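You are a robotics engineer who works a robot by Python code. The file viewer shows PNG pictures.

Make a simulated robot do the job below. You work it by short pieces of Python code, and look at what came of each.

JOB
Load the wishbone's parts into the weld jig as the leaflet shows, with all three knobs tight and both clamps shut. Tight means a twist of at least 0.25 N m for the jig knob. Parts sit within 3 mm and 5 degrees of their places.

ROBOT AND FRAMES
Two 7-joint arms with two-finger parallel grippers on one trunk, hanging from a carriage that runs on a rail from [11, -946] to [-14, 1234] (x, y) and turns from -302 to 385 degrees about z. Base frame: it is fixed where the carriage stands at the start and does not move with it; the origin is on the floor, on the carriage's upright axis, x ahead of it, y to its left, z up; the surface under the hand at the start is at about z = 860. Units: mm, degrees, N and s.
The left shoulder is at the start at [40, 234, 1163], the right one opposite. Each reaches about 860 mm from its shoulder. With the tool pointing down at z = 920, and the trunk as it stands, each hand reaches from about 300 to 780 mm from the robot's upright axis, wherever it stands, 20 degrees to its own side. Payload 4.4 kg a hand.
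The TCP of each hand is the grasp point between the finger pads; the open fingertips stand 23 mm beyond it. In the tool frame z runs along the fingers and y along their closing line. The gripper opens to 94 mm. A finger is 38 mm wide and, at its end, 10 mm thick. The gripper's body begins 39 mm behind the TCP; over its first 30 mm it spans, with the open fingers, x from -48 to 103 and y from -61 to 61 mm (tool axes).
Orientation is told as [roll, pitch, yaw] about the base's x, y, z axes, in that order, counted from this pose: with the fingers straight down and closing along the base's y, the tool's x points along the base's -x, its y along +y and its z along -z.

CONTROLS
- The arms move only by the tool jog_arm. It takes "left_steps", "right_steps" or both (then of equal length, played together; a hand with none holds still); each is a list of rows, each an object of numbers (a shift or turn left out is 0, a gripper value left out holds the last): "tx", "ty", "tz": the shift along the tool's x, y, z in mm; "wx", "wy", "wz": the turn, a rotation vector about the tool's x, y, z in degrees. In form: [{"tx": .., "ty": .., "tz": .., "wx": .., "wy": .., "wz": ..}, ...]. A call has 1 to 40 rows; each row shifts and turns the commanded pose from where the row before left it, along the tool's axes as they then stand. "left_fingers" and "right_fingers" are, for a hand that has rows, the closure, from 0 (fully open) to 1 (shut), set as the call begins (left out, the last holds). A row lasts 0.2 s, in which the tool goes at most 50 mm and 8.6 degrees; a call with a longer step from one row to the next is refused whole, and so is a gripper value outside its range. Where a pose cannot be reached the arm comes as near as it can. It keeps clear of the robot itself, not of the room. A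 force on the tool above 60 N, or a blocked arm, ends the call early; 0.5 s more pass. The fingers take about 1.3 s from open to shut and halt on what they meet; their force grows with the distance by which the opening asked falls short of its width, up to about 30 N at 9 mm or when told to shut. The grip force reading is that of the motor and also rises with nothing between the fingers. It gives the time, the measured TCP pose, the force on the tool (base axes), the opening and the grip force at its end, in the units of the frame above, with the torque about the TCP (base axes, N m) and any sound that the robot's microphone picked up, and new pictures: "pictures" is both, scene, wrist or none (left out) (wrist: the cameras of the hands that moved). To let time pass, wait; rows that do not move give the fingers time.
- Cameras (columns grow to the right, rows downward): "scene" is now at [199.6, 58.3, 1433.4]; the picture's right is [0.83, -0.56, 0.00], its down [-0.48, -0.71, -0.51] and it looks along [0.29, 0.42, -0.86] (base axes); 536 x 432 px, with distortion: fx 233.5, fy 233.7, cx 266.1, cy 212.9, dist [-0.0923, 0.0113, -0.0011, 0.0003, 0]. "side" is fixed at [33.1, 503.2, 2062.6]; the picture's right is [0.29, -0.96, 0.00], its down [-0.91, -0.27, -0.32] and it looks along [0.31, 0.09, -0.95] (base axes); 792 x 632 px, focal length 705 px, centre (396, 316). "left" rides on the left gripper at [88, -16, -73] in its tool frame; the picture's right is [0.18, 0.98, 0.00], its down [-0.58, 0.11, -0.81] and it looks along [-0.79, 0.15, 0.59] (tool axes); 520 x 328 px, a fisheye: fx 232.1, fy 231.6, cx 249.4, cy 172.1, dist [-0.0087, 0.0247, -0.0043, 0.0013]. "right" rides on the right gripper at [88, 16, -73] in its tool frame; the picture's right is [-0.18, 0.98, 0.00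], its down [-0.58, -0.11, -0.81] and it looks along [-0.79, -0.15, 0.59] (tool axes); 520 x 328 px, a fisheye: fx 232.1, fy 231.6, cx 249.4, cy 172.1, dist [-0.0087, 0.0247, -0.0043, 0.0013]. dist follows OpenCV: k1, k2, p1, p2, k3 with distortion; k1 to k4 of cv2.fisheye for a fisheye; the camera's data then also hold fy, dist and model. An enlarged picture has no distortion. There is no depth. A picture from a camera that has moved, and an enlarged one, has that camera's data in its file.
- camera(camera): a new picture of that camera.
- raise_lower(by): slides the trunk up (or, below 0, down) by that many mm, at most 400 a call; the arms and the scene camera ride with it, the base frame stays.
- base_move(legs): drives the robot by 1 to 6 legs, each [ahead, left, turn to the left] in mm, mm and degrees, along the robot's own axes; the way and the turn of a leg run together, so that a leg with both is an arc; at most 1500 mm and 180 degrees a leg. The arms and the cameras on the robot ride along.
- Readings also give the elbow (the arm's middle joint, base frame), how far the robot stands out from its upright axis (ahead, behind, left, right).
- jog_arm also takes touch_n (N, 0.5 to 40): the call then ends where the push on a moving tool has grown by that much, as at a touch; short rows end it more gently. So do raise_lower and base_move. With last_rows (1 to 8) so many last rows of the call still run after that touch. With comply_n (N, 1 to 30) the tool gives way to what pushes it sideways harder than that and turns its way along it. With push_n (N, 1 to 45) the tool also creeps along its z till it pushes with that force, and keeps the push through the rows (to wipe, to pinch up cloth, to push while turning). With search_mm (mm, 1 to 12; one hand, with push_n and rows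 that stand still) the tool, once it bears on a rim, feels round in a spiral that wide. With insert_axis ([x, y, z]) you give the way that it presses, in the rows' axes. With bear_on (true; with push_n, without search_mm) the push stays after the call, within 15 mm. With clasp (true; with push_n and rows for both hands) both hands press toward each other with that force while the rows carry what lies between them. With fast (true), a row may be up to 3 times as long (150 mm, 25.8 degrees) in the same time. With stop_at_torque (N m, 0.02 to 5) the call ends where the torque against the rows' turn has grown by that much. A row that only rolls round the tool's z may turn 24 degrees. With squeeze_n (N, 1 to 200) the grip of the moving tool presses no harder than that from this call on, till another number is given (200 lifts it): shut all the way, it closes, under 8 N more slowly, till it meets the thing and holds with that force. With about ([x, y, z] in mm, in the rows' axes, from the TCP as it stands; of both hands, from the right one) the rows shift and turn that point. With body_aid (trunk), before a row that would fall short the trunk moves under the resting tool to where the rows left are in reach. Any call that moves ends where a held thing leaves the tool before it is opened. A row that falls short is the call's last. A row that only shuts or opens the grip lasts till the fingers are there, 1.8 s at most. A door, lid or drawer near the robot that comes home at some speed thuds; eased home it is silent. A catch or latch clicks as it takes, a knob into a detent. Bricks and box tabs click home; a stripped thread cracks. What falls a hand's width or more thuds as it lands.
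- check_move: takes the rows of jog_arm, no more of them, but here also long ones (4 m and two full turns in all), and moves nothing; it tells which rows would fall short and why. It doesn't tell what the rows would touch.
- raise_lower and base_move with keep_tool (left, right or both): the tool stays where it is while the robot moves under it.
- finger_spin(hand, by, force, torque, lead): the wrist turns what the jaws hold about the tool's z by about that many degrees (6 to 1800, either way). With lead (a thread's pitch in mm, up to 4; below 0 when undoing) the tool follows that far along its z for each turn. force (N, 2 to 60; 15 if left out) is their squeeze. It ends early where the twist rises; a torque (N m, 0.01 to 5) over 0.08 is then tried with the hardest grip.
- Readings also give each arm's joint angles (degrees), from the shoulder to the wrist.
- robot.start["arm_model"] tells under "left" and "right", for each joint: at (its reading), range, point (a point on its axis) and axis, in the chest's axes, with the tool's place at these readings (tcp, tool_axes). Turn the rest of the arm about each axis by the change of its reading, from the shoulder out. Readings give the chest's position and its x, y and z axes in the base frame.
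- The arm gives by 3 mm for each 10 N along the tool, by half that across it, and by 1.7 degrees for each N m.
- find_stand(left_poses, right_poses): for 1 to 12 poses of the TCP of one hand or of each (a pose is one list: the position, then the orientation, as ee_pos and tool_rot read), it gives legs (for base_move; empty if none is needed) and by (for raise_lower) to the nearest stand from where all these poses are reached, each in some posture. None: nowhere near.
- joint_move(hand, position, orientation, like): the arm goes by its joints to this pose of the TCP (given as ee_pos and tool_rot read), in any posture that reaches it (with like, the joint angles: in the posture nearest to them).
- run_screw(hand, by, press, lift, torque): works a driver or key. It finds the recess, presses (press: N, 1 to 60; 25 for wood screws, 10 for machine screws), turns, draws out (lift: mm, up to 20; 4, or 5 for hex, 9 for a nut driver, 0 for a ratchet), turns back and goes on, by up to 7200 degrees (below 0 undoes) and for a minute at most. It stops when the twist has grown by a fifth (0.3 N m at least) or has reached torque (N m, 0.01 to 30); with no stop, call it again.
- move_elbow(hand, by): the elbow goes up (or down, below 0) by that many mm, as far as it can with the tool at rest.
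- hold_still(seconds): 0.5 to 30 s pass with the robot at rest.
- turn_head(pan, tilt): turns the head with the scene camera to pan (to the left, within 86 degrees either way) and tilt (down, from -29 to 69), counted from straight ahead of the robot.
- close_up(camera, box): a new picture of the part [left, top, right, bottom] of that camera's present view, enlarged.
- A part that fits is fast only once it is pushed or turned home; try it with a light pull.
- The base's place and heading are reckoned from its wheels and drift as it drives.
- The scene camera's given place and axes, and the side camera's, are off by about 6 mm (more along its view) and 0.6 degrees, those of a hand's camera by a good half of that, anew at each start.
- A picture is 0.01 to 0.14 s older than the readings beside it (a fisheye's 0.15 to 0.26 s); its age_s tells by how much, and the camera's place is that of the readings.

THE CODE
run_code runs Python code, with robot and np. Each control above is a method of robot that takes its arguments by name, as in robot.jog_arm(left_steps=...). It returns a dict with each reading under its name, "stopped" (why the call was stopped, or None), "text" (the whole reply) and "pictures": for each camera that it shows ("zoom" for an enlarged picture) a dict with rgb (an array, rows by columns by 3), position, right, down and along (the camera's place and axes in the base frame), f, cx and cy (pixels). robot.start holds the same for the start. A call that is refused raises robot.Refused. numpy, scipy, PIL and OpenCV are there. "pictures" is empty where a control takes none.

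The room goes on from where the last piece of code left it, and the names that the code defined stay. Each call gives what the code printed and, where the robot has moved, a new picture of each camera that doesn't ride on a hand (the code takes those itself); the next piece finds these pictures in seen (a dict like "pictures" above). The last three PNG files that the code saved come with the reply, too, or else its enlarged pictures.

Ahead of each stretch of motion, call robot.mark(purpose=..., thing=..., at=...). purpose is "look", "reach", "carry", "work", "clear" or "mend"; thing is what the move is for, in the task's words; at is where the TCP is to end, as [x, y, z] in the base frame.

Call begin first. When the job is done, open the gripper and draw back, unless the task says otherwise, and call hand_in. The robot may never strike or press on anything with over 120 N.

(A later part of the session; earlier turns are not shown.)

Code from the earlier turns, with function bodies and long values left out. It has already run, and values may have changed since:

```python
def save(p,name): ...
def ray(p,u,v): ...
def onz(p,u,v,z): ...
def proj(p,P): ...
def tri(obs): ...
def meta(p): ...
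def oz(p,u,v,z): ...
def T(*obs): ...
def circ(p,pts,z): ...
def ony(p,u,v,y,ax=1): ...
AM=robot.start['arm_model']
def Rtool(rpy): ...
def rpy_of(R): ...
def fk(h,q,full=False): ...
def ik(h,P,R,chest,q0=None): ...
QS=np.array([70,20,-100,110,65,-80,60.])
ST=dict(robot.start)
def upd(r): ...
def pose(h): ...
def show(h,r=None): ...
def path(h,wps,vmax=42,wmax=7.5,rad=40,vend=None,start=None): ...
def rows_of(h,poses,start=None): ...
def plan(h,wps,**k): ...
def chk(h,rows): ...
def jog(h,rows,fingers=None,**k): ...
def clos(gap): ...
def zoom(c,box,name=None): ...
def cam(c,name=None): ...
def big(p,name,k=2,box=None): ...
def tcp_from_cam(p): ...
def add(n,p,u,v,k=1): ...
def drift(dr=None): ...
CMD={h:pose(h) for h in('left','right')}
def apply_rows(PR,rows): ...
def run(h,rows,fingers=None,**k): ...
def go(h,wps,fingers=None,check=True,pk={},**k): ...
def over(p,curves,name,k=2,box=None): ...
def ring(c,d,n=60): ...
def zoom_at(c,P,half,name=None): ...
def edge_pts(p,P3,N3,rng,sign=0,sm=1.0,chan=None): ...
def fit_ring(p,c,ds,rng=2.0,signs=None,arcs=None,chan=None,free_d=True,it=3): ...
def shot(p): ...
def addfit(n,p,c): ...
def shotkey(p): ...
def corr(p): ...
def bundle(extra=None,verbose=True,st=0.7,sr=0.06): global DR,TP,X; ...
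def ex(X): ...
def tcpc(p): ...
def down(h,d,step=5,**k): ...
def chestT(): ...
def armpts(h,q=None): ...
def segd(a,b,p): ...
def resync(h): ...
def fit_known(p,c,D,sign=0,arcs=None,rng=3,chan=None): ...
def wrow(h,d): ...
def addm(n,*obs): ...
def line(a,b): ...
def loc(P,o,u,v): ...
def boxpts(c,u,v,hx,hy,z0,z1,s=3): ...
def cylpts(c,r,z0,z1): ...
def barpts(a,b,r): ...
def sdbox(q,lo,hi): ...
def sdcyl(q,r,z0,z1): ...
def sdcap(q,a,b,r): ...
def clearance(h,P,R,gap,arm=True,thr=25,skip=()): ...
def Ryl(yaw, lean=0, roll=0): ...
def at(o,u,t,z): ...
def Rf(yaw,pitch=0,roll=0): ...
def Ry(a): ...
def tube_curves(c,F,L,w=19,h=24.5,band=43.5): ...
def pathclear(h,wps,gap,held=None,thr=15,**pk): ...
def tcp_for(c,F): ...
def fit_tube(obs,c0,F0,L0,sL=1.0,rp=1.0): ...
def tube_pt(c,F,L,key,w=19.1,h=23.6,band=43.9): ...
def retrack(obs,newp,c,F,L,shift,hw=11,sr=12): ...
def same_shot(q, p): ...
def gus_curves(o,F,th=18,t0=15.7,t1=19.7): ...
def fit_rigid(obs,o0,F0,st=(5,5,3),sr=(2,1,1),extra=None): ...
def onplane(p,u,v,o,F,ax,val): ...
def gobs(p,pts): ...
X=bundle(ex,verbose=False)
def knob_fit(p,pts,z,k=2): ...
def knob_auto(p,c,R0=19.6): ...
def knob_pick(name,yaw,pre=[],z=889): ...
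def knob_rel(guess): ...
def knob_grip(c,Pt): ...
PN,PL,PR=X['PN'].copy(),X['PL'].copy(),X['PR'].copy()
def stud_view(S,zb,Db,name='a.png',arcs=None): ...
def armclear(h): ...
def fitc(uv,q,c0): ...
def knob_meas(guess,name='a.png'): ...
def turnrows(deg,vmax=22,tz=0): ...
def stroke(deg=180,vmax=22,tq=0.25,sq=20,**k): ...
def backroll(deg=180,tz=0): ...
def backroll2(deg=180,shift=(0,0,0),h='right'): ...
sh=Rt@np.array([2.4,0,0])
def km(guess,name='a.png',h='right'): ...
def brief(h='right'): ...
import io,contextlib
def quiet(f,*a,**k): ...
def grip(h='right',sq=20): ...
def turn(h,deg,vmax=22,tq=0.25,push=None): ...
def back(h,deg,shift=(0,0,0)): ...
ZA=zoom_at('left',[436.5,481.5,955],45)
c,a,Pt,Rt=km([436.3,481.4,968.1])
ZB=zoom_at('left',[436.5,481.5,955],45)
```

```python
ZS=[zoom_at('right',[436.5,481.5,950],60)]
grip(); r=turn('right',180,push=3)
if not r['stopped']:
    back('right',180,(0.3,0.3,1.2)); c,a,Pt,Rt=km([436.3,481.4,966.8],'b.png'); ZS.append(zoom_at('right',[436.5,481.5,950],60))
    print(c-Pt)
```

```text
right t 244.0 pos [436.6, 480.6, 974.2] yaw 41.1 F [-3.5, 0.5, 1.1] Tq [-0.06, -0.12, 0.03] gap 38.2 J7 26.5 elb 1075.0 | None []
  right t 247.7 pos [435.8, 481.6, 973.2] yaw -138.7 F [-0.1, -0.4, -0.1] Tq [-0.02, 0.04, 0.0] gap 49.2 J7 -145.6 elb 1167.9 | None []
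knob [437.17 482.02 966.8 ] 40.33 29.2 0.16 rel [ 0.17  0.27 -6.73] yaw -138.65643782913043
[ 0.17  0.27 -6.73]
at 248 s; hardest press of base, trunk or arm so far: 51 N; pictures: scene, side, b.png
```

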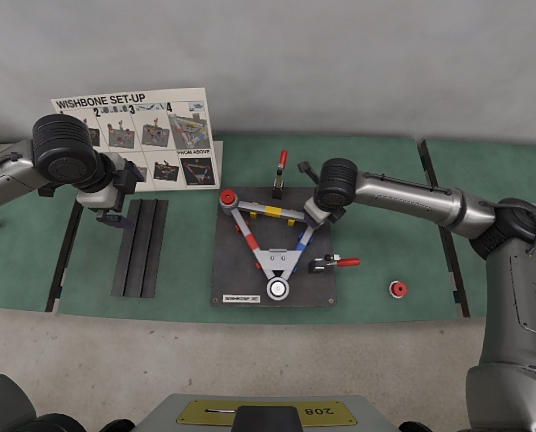

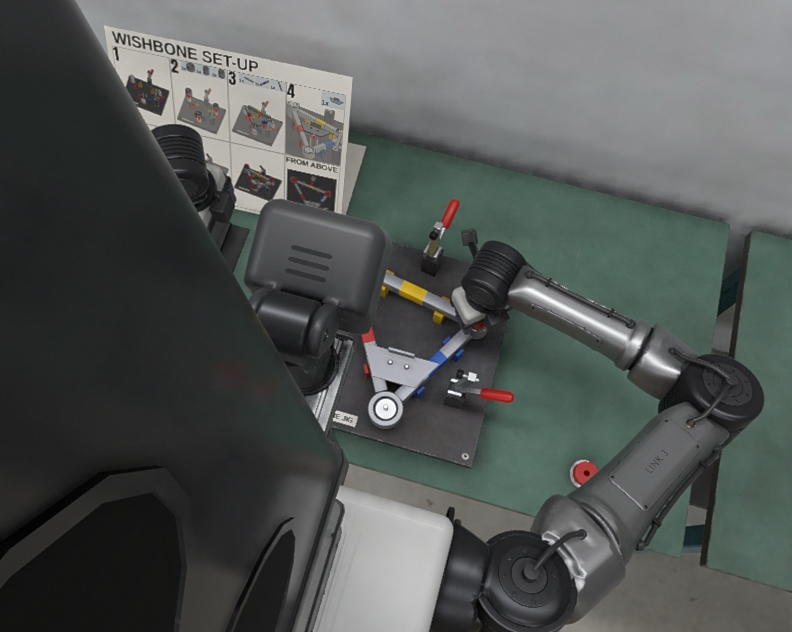

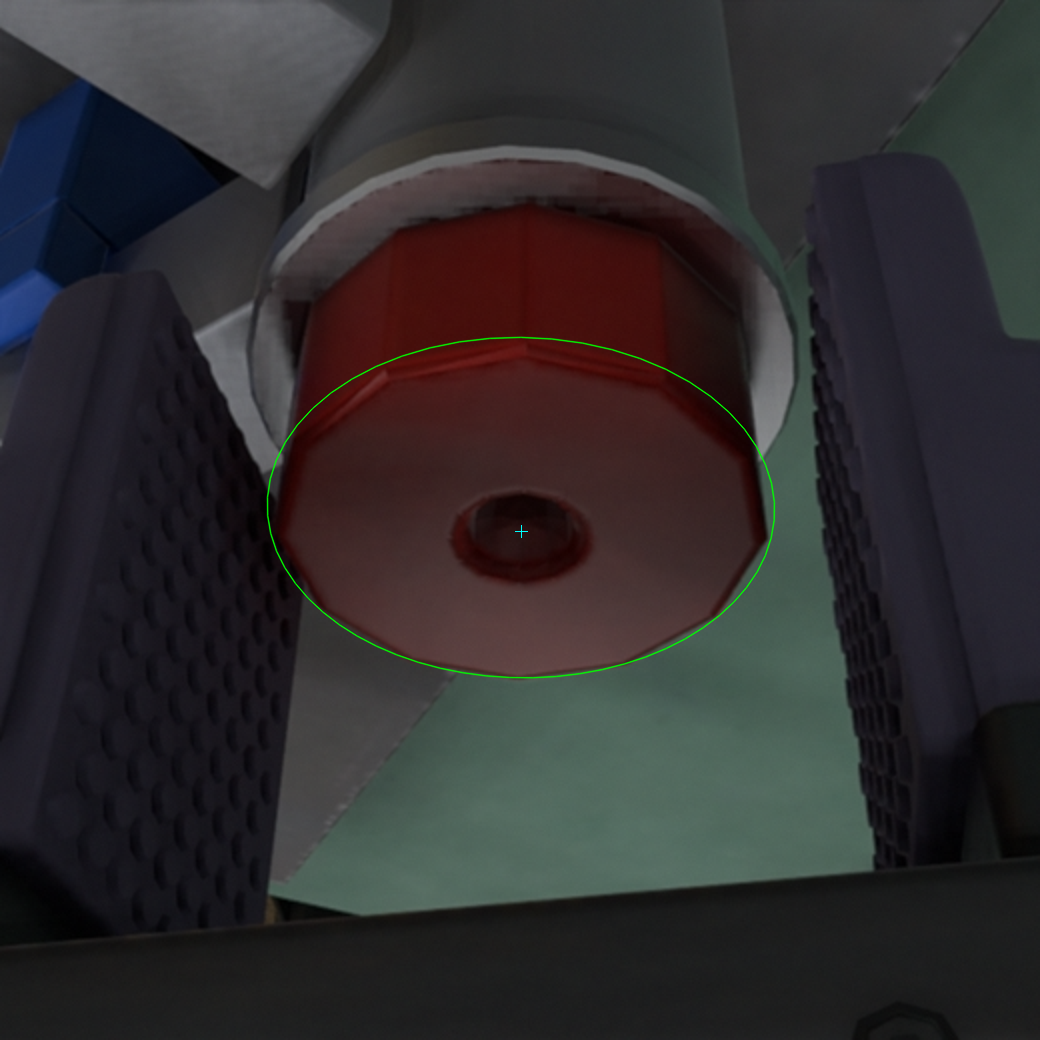

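```python
grip(); r=turn('right',180,vmax=14,push=4,tq=0.25)
if not r['stopped']:
    back('right',180,(0.0,0.0,1.8)); c,a,Pt,Rt=km([436.3,481.4,966.2],'b.png'); ZS.append(zoom_at('right',[436.5,481.5,950],60))
else:
    c,a,Pt,Rt=km([436.3,481.4,965.6],'b.png')
```

```text
right t 252.0 pos [434.9, 480.4, 971.9] yaw 40.9 F [0.3, 1.3, 3.6] Tq [0.03, 0.16, 0.05] gap 38.5 J7 27.0 elb 1076.7 | None []
  right t 255.8 pos [435.8, 479.8, 974.8] yaw -139.0 F [-0.1, 0.1, -0.6] Tq [0.0, 0.03, -0.03] gap 49.2 J7 -145.6 elb 1160.0 | None []
knob [436.19 481.09 966.2 ] 40.45 26.2 0.13 rel [ 0.09  0.42 -8.04] yaw -138.97767970574918
at 256 s; hardest press of base, trunk or arm so far: 51 N; pictures: scene, side, b.png
```

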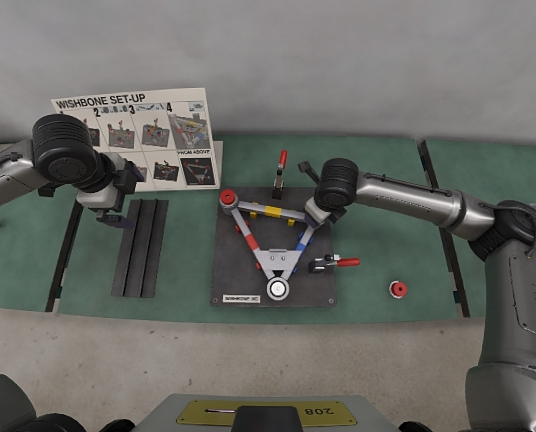

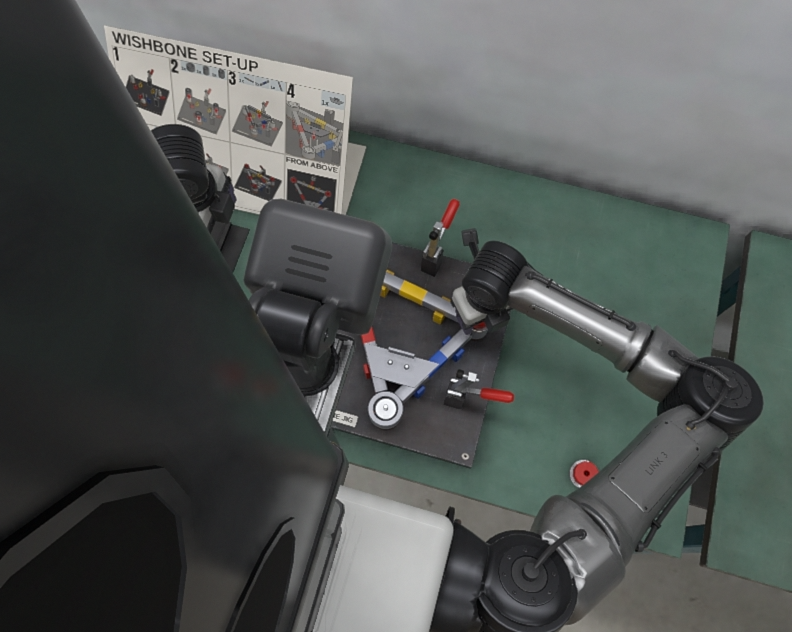

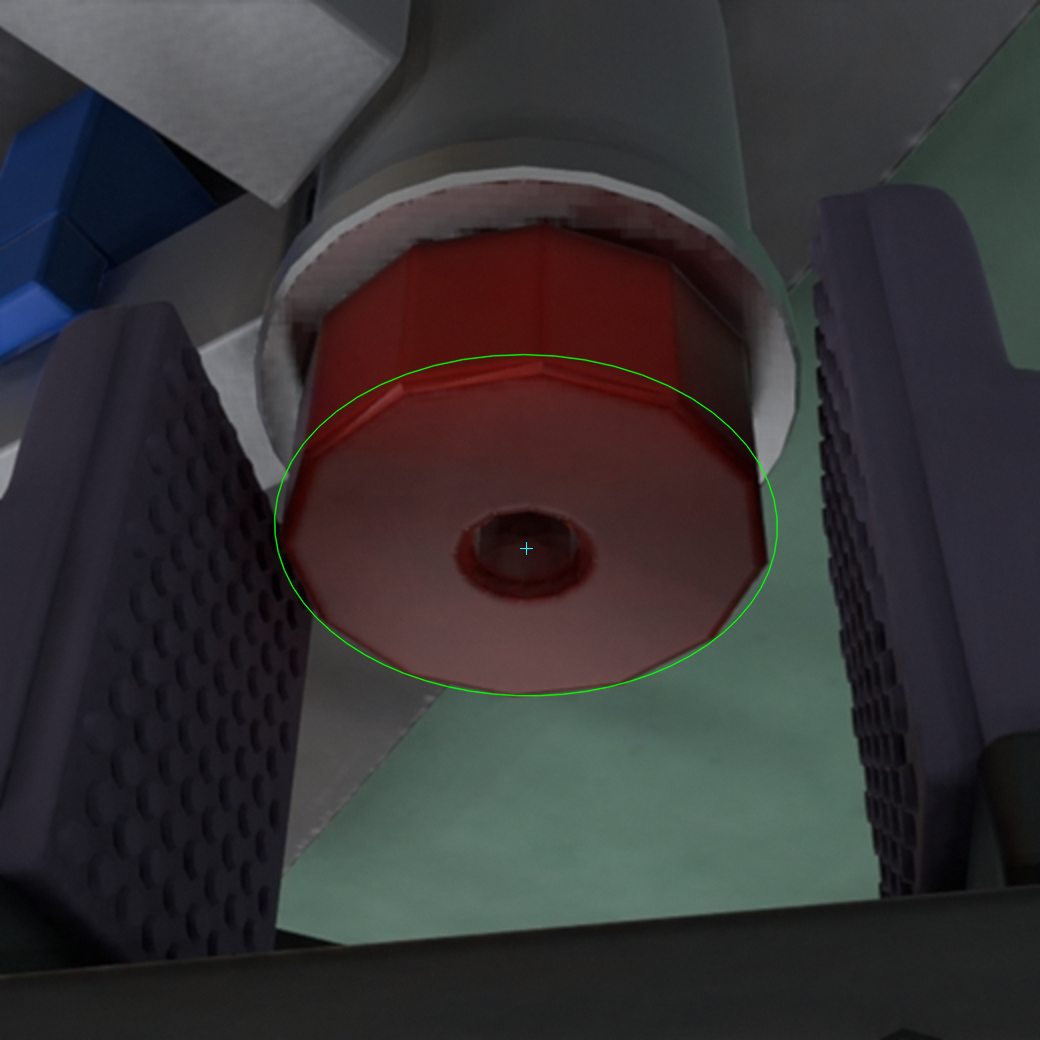

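```python
grip(); r=turn('right',180,vmax=14,push=3,tq=0.25)
if not r['stopped']:
    back('right',180,(0.0,0.0,1.5)); c,a,Pt,Rt=km([436.3,481.4,965.7],'b.png'); ZS.append(zoom_at('right',[436.5,481.5,950],60))
else:
    c,a,Pt,Rt=km([436.3,481.4,965.6],'b.png')
```

```text
right t 258.4 pos [436.6, 481.7, 974.0] yaw -159.4 F [-0.4, 1.5, -1.1] Tq [-0.04, -0.07, -0.33] gap 38.1 J7 -125.8 elb 1153.3 | stopped in row 4 (right hand): the torque grew by the amount asked; the commanded pose is now the measured one []
knob [434.14 482.14 965.6 ] 40.96 5.6 0.12 rel [-2.55 -0.46 -9.62] yaw -159.3543614815037
at 258 s; hardest press of base, trunk or arm so far: 51 N; pictures: scene, side, b.png
```

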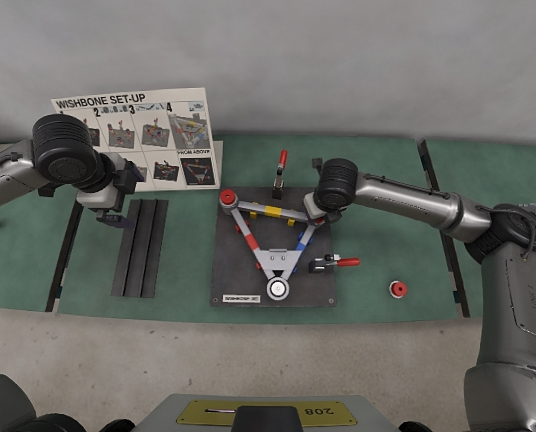

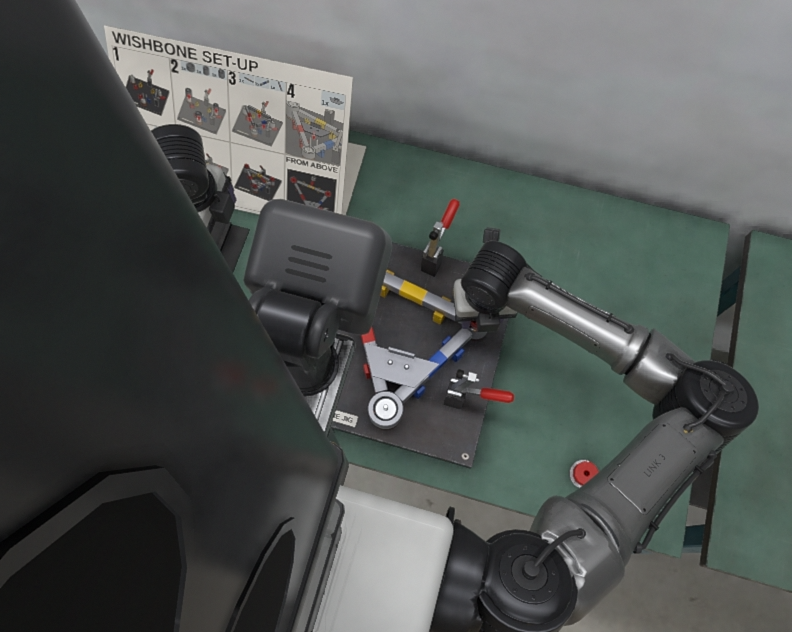

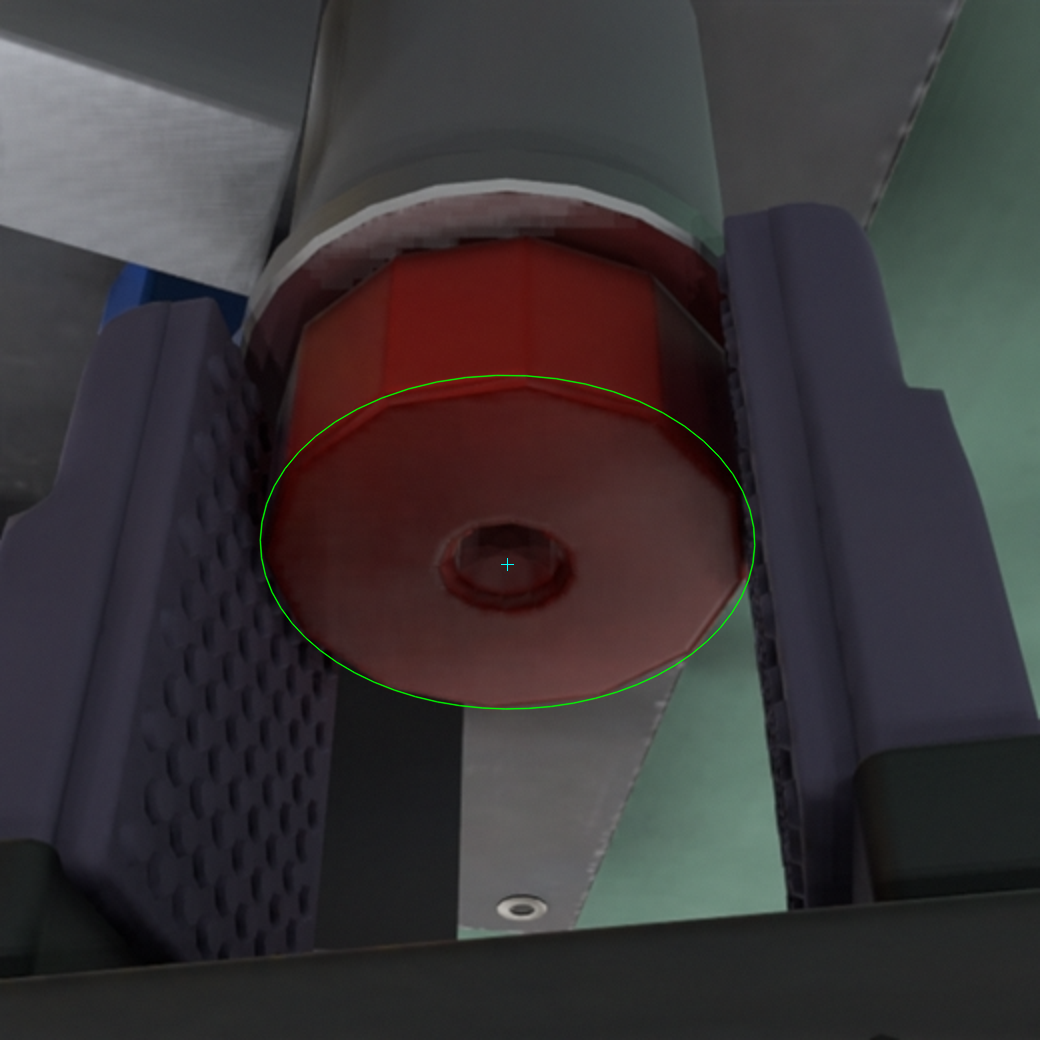

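```python
r=quiet(run,'right',[{}]+[dict(wz=1.0)]*3+[{}]*2,fingers=1.0,squeeze_n=200); brief()
c,a,Pt,Rt=km([436.3,481.4,966],'b.png')
```

```text
right t 259.7 pos [436.6, 481.7, 974.0] yaw -161.0 F [0.8, 1.2, -0.1] Tq [-0.02, 0.0, 0.6] gap 38.5 J7 -124.1 elb 1154.8 | None []
knob [434.35 481.92 966.  ] 40.51 4.7 0.21 rel [-1.06 -0.13 -8.39] yaw -160.98399640248138
at 260 s; hardest press of base, trunk or arm so far: 51 N; pictures: scene, side, b.png
```

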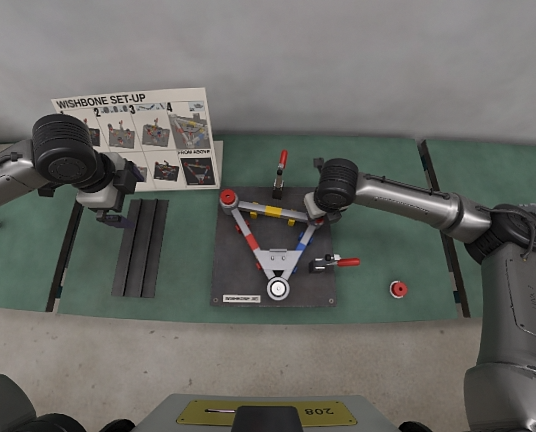

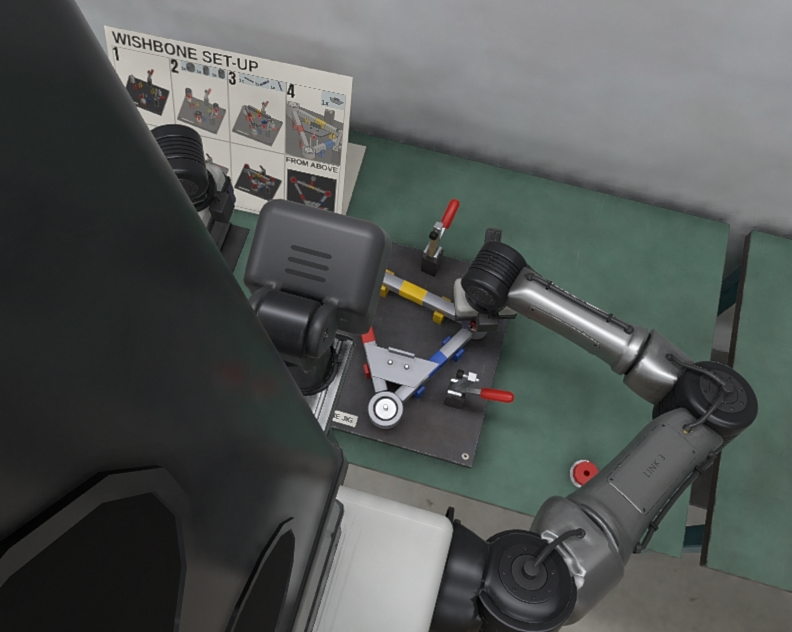

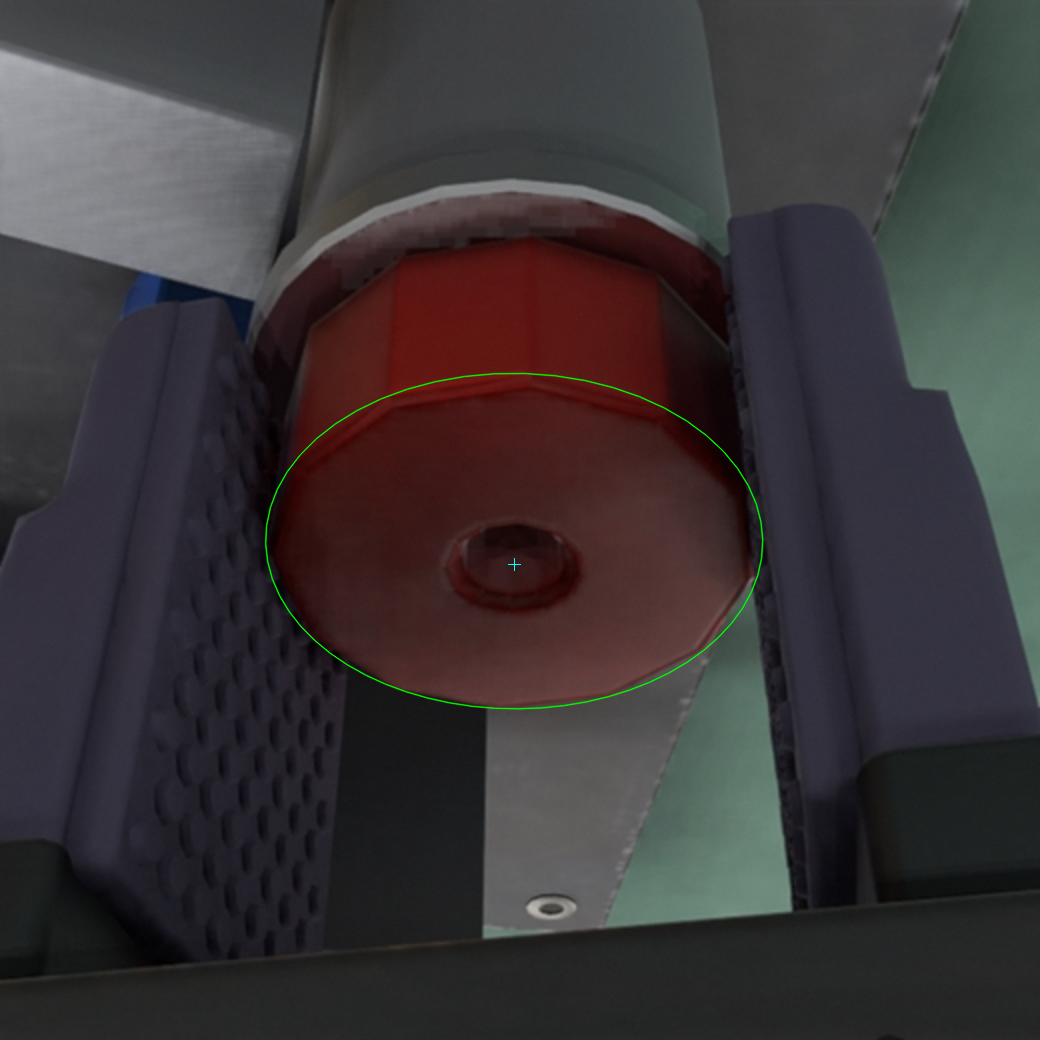

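```python
k=X['K3']
pre=[([437,478,1045],[0,0,198]),([385,340,1045],[0,0,194]),([k[0],k[1],1000],[0,0,189.6])]
robot.mark(purpose='clear',thing='jig knob',at=[437,478,1045])
quiet(run,'right',[{}],fingers=clos(60)); brief(); resync('right')
w=pathclear('right',pre+[([k[0],k[1],922],[0,0,189.6])],60,thr=40,rad=45); print(w)
print(clearance('right',[k[0],k[1],889],[0,0,189.6],60,thr=50))
assert all(v>12 for (n,_),v in w.items() if n not in('PR',))
c,a,Pt,D,e=knob_pick('K3',189.6,pre); armclear('right')
```

```text
right t 260.7 pos [436.3, 481.0, 975.0] yaw -162.0 F [0.5, 0.1, 1.4] Tq [0.0, 0.0, 0.0] gap 60.3 J7 -123.1 elb 1151.3 | None []
{('PR', 'finger'): 22.2, ('ytube', 'finger'): 34.0, ('btube', 'finger'): 34.0}
[]
right t 264.0 pos [249.7 244.7 920.3] rot [  -0.4   -0.2 -170.1] F [0.7 0.  0.4] Tq [-0.01 -0.01 -0.01] gap 60.3 grip 0.1 q [  44.   85.  -88.  136.   54.  -64. -130.] | stopped: None
   > right joints allow a turn about the tool's z of: [300.0, -40.0]
   > hardest press of base, trunk or arm so far: 51 N
   > stops so far: 1
   meas-cmd [-1.79  0.84 -1.7 ] [0.36 0.26 0.3 ]
knob [251.68 244.44 880.67] 39.88 24.3 0.06 rel [ -0.34  -0.95 -38.72]
elbow [86.1, 8.0, 1240.0] []
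at 264 s; hardest press of base, trunk or arm so far: 51 N; pictures: scene, side, a.png
```

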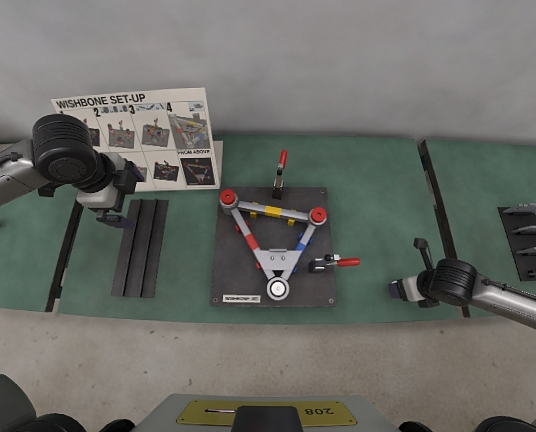

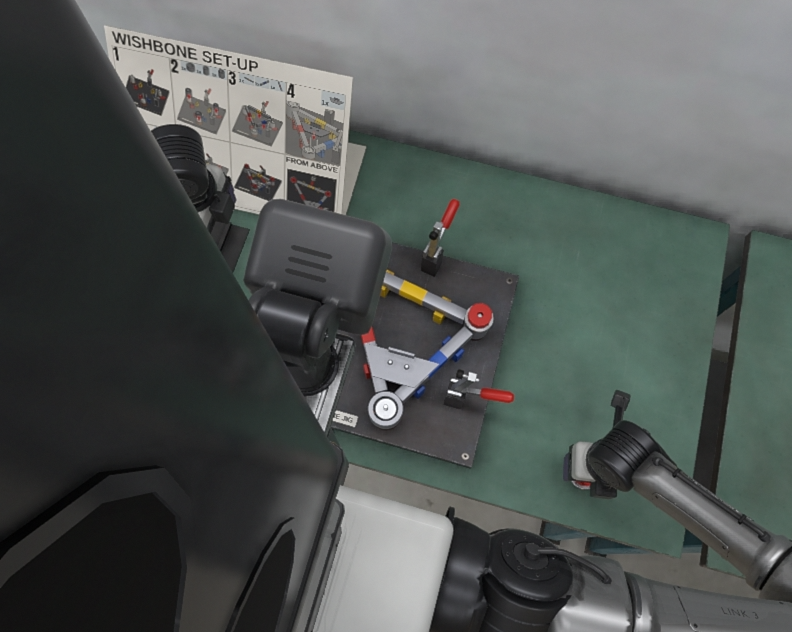

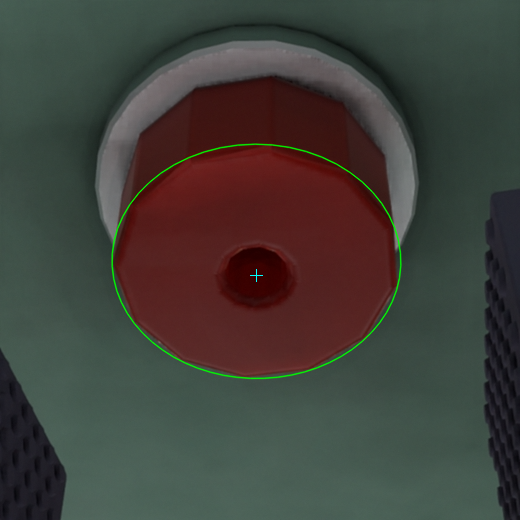

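```python
P,R=CMD['right']; d=c-Pt+[0,0,8.7]
go('right',[(P+[d[0],d[1],d[2]/2],R),(P+d,R)],pk=dict(vmax=18))
p=cam('right'); Pt=tcp_from_cam(p)[0]; c,a,Pt,Rt=km([Pt[0],Pt[1],881.7],'b.png'); c,a,Pt,Rt=knob_rel(c)
```

```text
right t 265.5 pos [252.1 241.3 890. ] rot [  -0.4   -0.2 -170.1] F [-0.2  0.2  0.6] Tq [-0.02  0.02 -0.02] gap 60.3 grip 0.1 q [  42.   82.  -89.  132.   51.  -62. -130.] | stopped: None
   > right joints allow a turn about the tool's z of: [300.0, -40.0]
   > hardest press of base, trunk or arm so far: 51 N
   > stops so far: 1
   meas-cmd [ 0.95 -1.61 -1.98] [0.36 0.26 0.3 ]
knob [250.95 243.54 881.7 ] 39.44 25.2 0.08 rel [-0.53  1.25 -9.11] yaw -170.0691539265456
knob [250.11 243.61 880.91] 39.89 24.6 0.11 rel [-1.37  1.31 -9.9 ] tool [-1.09 -1.46  9.91]
at 265 s; hardest press of base, trunk or arm so far: 51 N; pictures: scene, side, b.png, a.png
```

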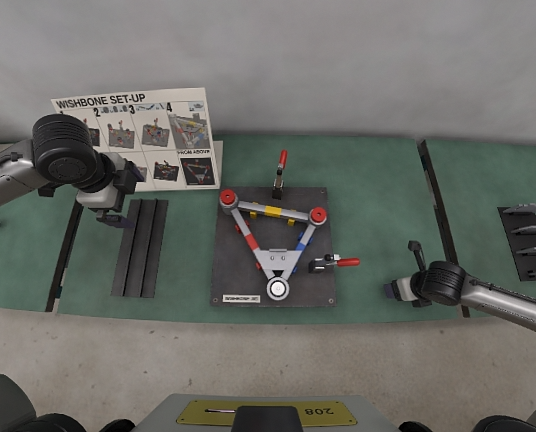

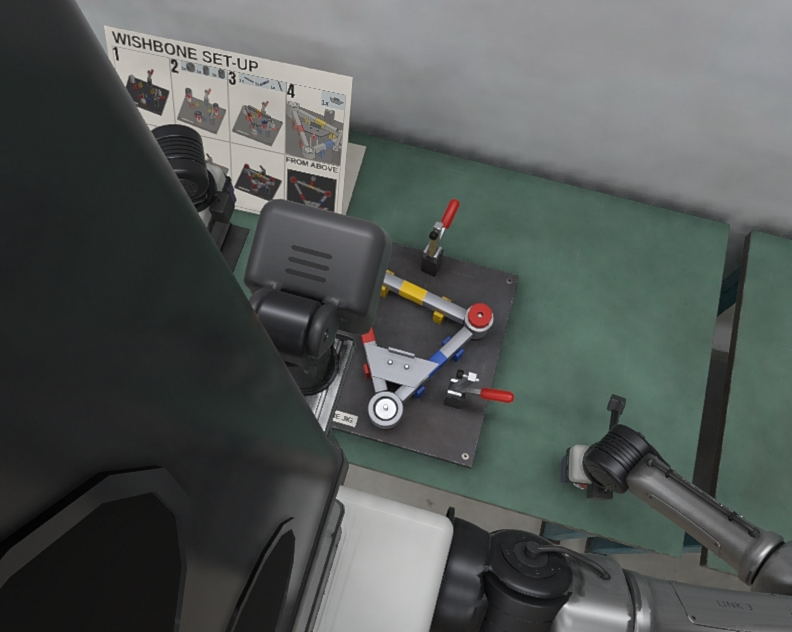

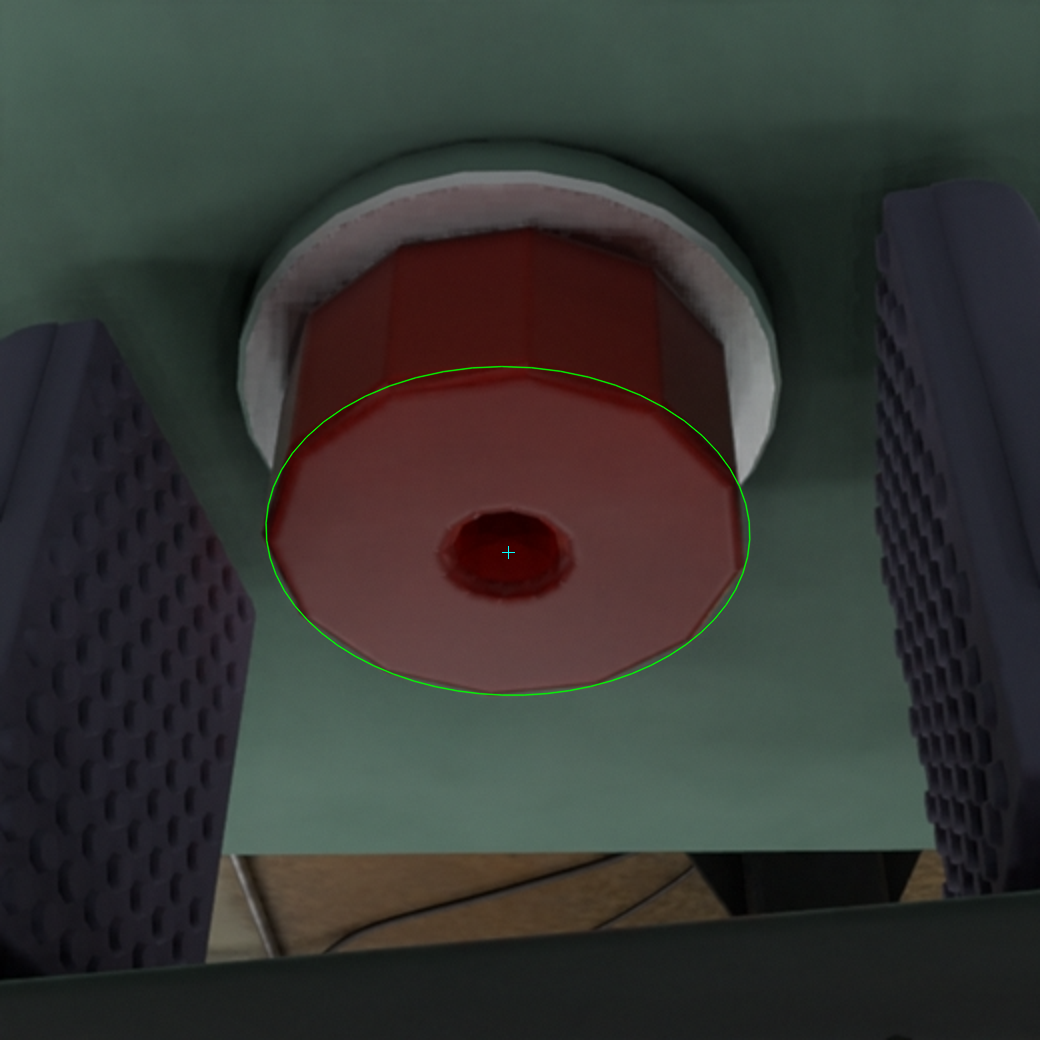

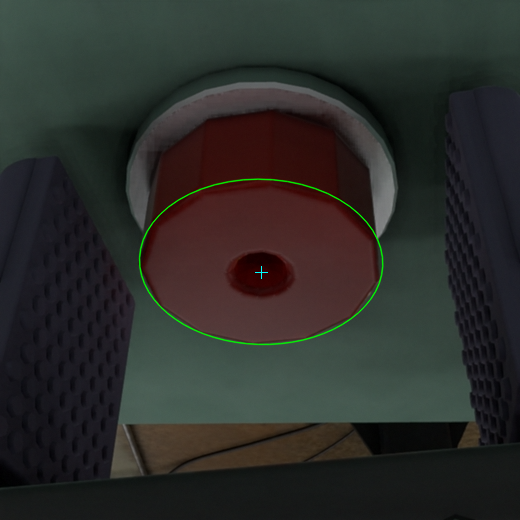

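```python
quiet(run,'right',[wrow('right',[-0.3,1.1,0])]+[{}]*5,fingers=1.0,squeeze_n=200); brief()
p=cam('right'); Pt=tcp_from_cam(p)[0]; c,a,Pt,Rt=km([Pt[0],Pt[1],Pt[2]-8.8],'b.png'); print(Rt.T@(c-Pt)); c,a,Pt,Rt=knob_rel(c)
resync('right'); P=CMD['right'][0]
for yaw in (265,277):
    R=Rtool([0,0,yaw])
    wps=[([P[0],P[1]+5,1000],[0,0,192]),([240,370,1070],[0,0,215]),([236,520,1065],[0,0,250]),([PN[0],PN[1],1020],R)]
    print(pathclear('right',wps,38.5,held=(np.array([0,0,19.5]),np.eye(3),[-24,-24,-10.75],[24,24,10.75]),thr=45,rad=55))
    rows=rows_of('right',path('right',wps,start=CMD['right'],rad=55),start=CMD['right']); print(robot.check_move(right_steps=rows)['text'])
for yaw in (277,240,200,157):
    cc,Rc=chestT(); q_,e,el=ik('right',Rc.T@(np.array([PN[0],PN[1],964])-cc),Rc.T@Rtool([0,0,yaw]),np.zeros(3),QS); print(yaw,np.round(q_),Rc@el+cc,clearance('right',[PN[0],PN[1],964],[0,0,yaw],49,thr=60,skip=('PN','btube','rtube','bluecr','redcr','pins')))
```

```text
right t 266.9 pos [251.1, 244.8, 889.8] yaw -170.3 F [-0.6, 0.6, 0.5] Tq [0.0, -0.02, 0.01] gap 38.0 J7 -128.8 elb 1221.5 | None []
knob [250.3  244.75 881.37] 39.46 25.0 0.17 rel [-1.25  0.03 -8.8 ] yaw -170.4684693907551
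[-1.18 -0.19  8.81]
knob [249.27 244.79 880.49] 39.86 25.2 0.15 rel [-2.28  0.07 -9.69] tool [-2.18 -0.39  9.7 ]
{('c2arm', 'finger'): 27.2, ('c2arm', 'held'): 29.0, ('PN', 'held'): 40.3}
right hand would fall short: row 4, 5, 6, 7, 8 (row 4: joint 4 at its end (1 is at the shoulder); short by 17.0 mm and 1.0 degrees; another posture of the arm reaches the last pose; with body_aid the robot looks for a place from which the rows are in reach)
{('c2arm', 'finger'): 26.1, ('c2arm', 'held'): 29.9, ('c2arm', 'rail'): 40.2, ('PN', 'held'): 40.3}
right hand would fall short: row 4, 5, 6, 7, 8 (row 4: joint 4 at its end (1 is at the shoulder); short by 13.0 mm and 1.0 degrees; another posture of the arm reaches the last pose; with body_aid the robot looks for a place from which the rows are in reach)
277 [  32.   20.  -70.  133.   43. -115.  172.] [239.3  277.21 984.59] [('c2base', 'elbow', 51.1), ('c2arm', 'forearm', 13.3), ('c2handle', 'elbow', -6.3)]
240 [   1.   10.  -47.  136.    9. -115.  172.] [ 63.21 334.75 911.73] [('c2base', 'rail', 52.7), ('c2arm', 'body', 45.1)]
200 [  76.   18. -111.  133.   63.  -82.  -79.] [ 389.61  297.46 1186.29] [('c2base', 'rail', 57.2), ('c2arm', 'body', 51.0)]
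157 [  76.   18. -110.  133.   63.  -82.  -36.] [ 388.84  296.7  1184.15] [('c2base', 'cam', 53.8), ('c2arm', 'cam', 19.8)]
at 267 s; hardest press of base, trunk or arm so far: 51 N; pictures: scene, side, b.png, a.png
```

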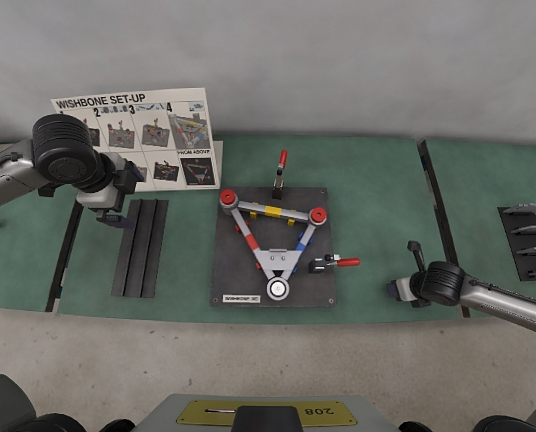

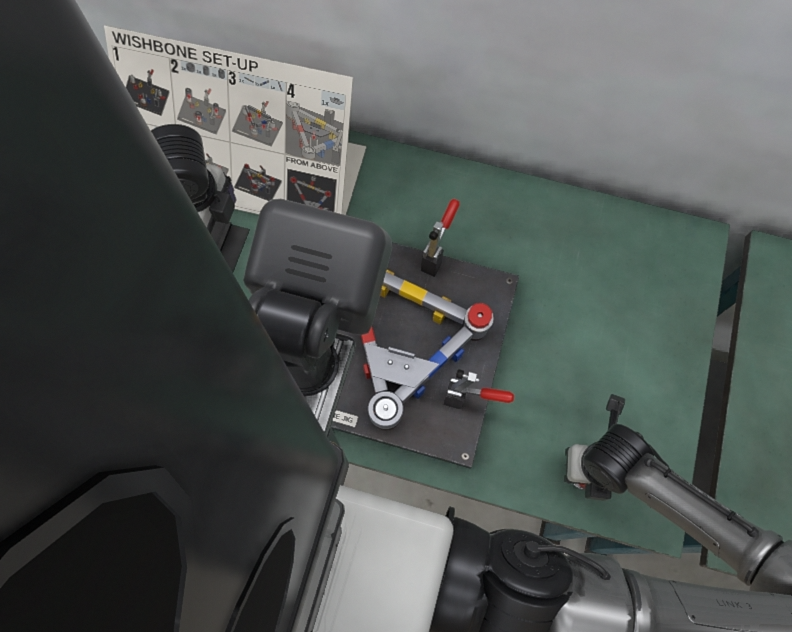

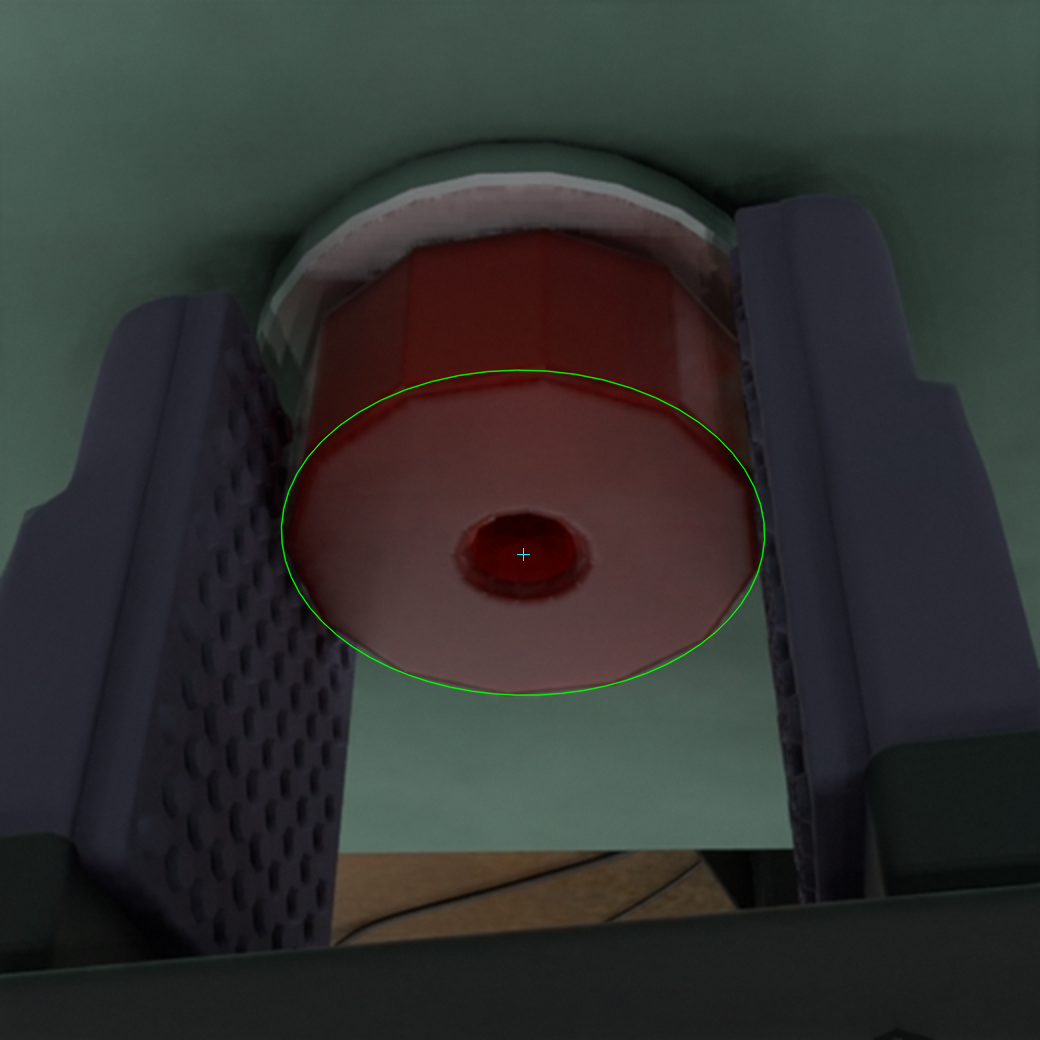

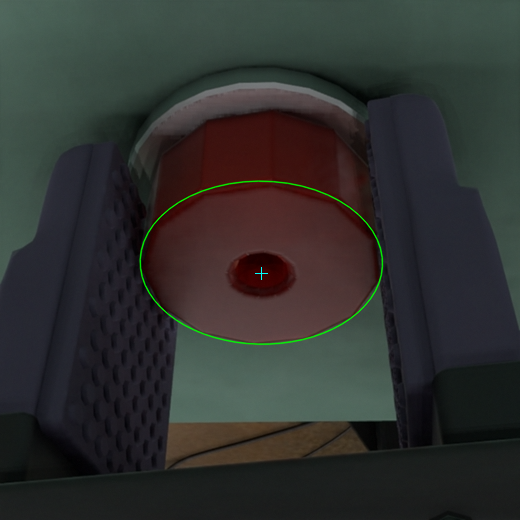

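```python
KC=np.array([-1.2,-0.2,8.8]); yaw=272; R=Rtool([0,0,yaw]); off=R@KC; Pk=np.array([PN[0]-off[0],PN[1]-off[1],0])
wps=[([P[0]+15,P[1]+5,980],[0,0,192]),([315,345,1118],[0,0,215]),([290,500,1122],[0,0,250]),([255,575,1090],[0,0,266]),(Pk+[0,0,1014],R)]
w=pathclear('right',wps,38.5,held=(np.array([0,0,19.5]),np.eye(3),[-24,-24,-10.75],[24,24,10.75]),thr=45,rad=55); print(w)
assert min(w.values())>22
robot.mark(purpose='carry',thing='jig knob',at=[Pk[0],Pk[1],969])
go('right',wps,pk=dict(rad=55)); armclear('right')
Z,c,kc=stud_view(PN,934.5,55.6,arcs=110)
```

```text
{('c2arm', 'finger'): 32.2, ('c2arm', 'held'): 26.6, ('PN', 'held'): 34.3, ('PN', 'finger'): 44.2}
18 rows NOT RUN: right hand would fall short: row 6, 7, 9 (row 6: joint 4 at its end (1 is at the shoulder); short by 32.0 mm and 4.0 degrees; another posture of the arm reaches the last pose; with body_aid the robot looks for a place from which the rows are in reach)
Traceback (most recent call last):
  File "code132", line 6, in <module>
    go('right',wps,pk=dict(rad=55)); armclear('right')
    ~~^^^^^^^^^^^^^^^^^^^^^^^^^^^^^
  File "code26", line 7, in go
    print(len(rows),'rows NOT RUN:',c['text']); raise RuntimeError('unreachable')
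                                                ^^^^^^^^^^^^^^^^^^^^^^^^^^^^^^^^^
RuntimeError: unreachable
at 267 s; hardest press of base, trunk or arm so far: 51 N; pictures: scene, side
```

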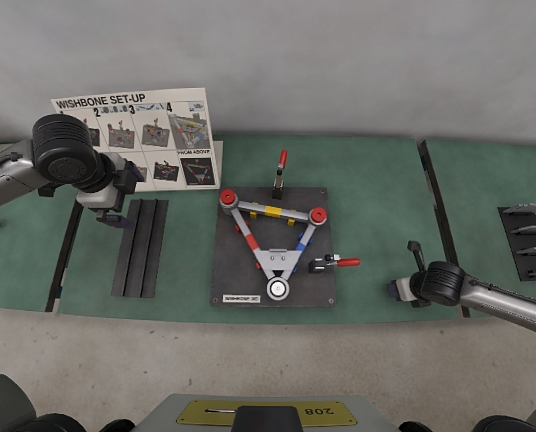

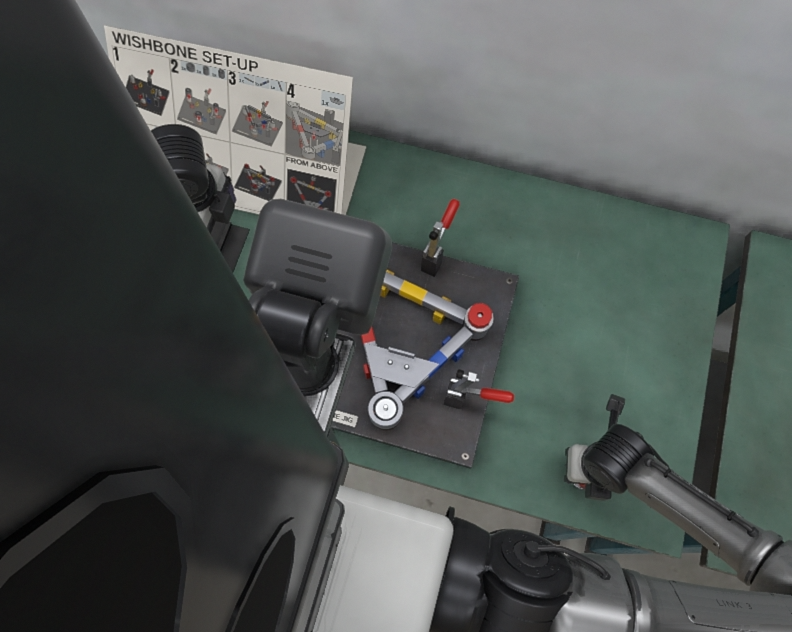

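```python
print(AM['right']['range'])
def chk(h,wps,**pk):
    rows=rows_of(h,path(h,wps,start=CMD[h],**pk),start=CMD[h]); t=robot.check_move(**{h+'_steps':rows})['text']; return len(rows),t[:170]
for xa,xb,z in [(350,335,1112),(380,360,1105),(400,385,1090)]:
  for yaw in (262,272):
    R=Rtool([0,0,yaw]); off=R@KC; Pk=np.array([PN[0]-off[0],PN[1]-off[1],0])
    wps=[([P[0]+20,P[1]+5,960],[0,0,192]),([xa,345,z-20],[0,0,205]),([xb,510,z+10],[0,0,235]),([262,582,1075],[0,0,yaw-8]),(Pk+[0,0,1012],R)]
    print(xa,yaw,chk('right',wps,rad=55),pathclear('right',wps,38.5,held=(np.array([0,0,19.5]),np.eye(3),[-24,-24,-10.75],[24,24,10.75]),thr=33,rad=55))
```

```text
[[-66.0, 170.0], [-23.0, 147.0], [-147.0, 147.0], [2.0, 144.0], [-164.0, 164.0], [-115.0, 115.0], [-172.0, 172.0]]
350 262 (18, 'every row is in reach') {('c2arm', 'finger'): 30.9, ('c2arm', 'held'): 23.3, ('PN', 'held'): 32.3}
350 272 (19, 'every row is in reach') {('c2arm', 'held'): 23.7, ('c2arm', 'finger'): 32.5, ('PN', 'held'): 32.3}
380 262 (18, 'every row is in reach') {('c2arm', 'held'): 24.3, ('c2arm', 'finger'): 32.0, ('PN', 'held'): 32.3}
380 272 (19, 'every row is in reach') {('c2arm', 'held'): 25.1, ('PN', 'held'): 32.3}
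400 262 (19, 'every row is in reach') {('c2arm', 'held'): 27.4, ('PN', 'held'): 32.3}
400 272 (19, 'every row is in reach') {('c2arm', 'held'): 27.2, ('PN', 'held'): 32.3}
at 267 s; hardest press of base, trunk or arm so far: 51 N; pictures: scene, side
```

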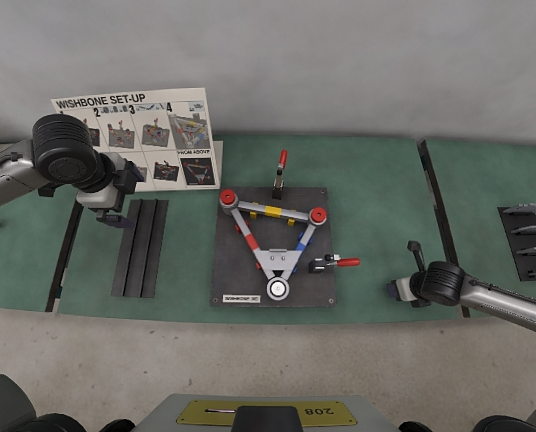

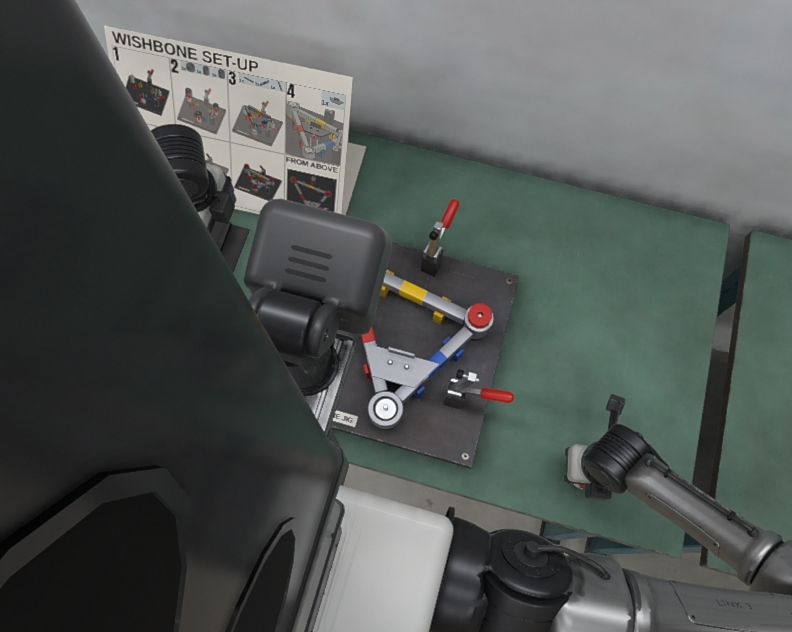

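```python
yaw=274; xa,xb,z=370,352,1112
R=Rtool([0,0,yaw]); off=R@KC; Pk=np.array([PN[0]-off[0],PN[1]-off[1],0])
wps=[([P[0]+20,P[1]+5,960],[0,0,192]),([xa,345,z-20],[0,0,205]),([xb,510,z+10],[0,0,235]),([262,582,1075],[0,0,yaw-8]),(Pk+[0,0,1012],R)]
robot.mark(purpose='carry',thing='jig knob',at=[Pk[0],Pk[1],969])
go('right',wps,pk=dict(rad=55)); armclear('right')
Z,c,kc=stud_view(PN,934.5,55.6,arcs=110)
```

```text
right t 271.2 pos [ 247.5  586.7 1011.7] rot [  0.2   0.  -85.9] F [ 0.3  0.9 -1.5] Tq [-0.03 -0.01 -0.01] gap 38.0 grip 29.2 q [  72.   19.  -97.  137.   68.  -94. -155.] | stopped: None
   > right joints allow a turn about the tool's z of: [330.0, -20.0]
   > hardest press of base, trunk or arm so far: 51 N
   > stops so far: 1
   meas-cmd [-1.97 -1.23 -0.3 ] [ 0.01 -0.2   0.1 ]
elbow [380.8, 286.4, 1163.8] []
bush rim [248.74 588.33 935.3 ] 0.05 knob [ 248.49  585.73 1003.56] d [0.25 2.6 ]
at 271 s; hardest press of base, trunk or arm so far: 51 N; pictures: scene, side, a.png
```

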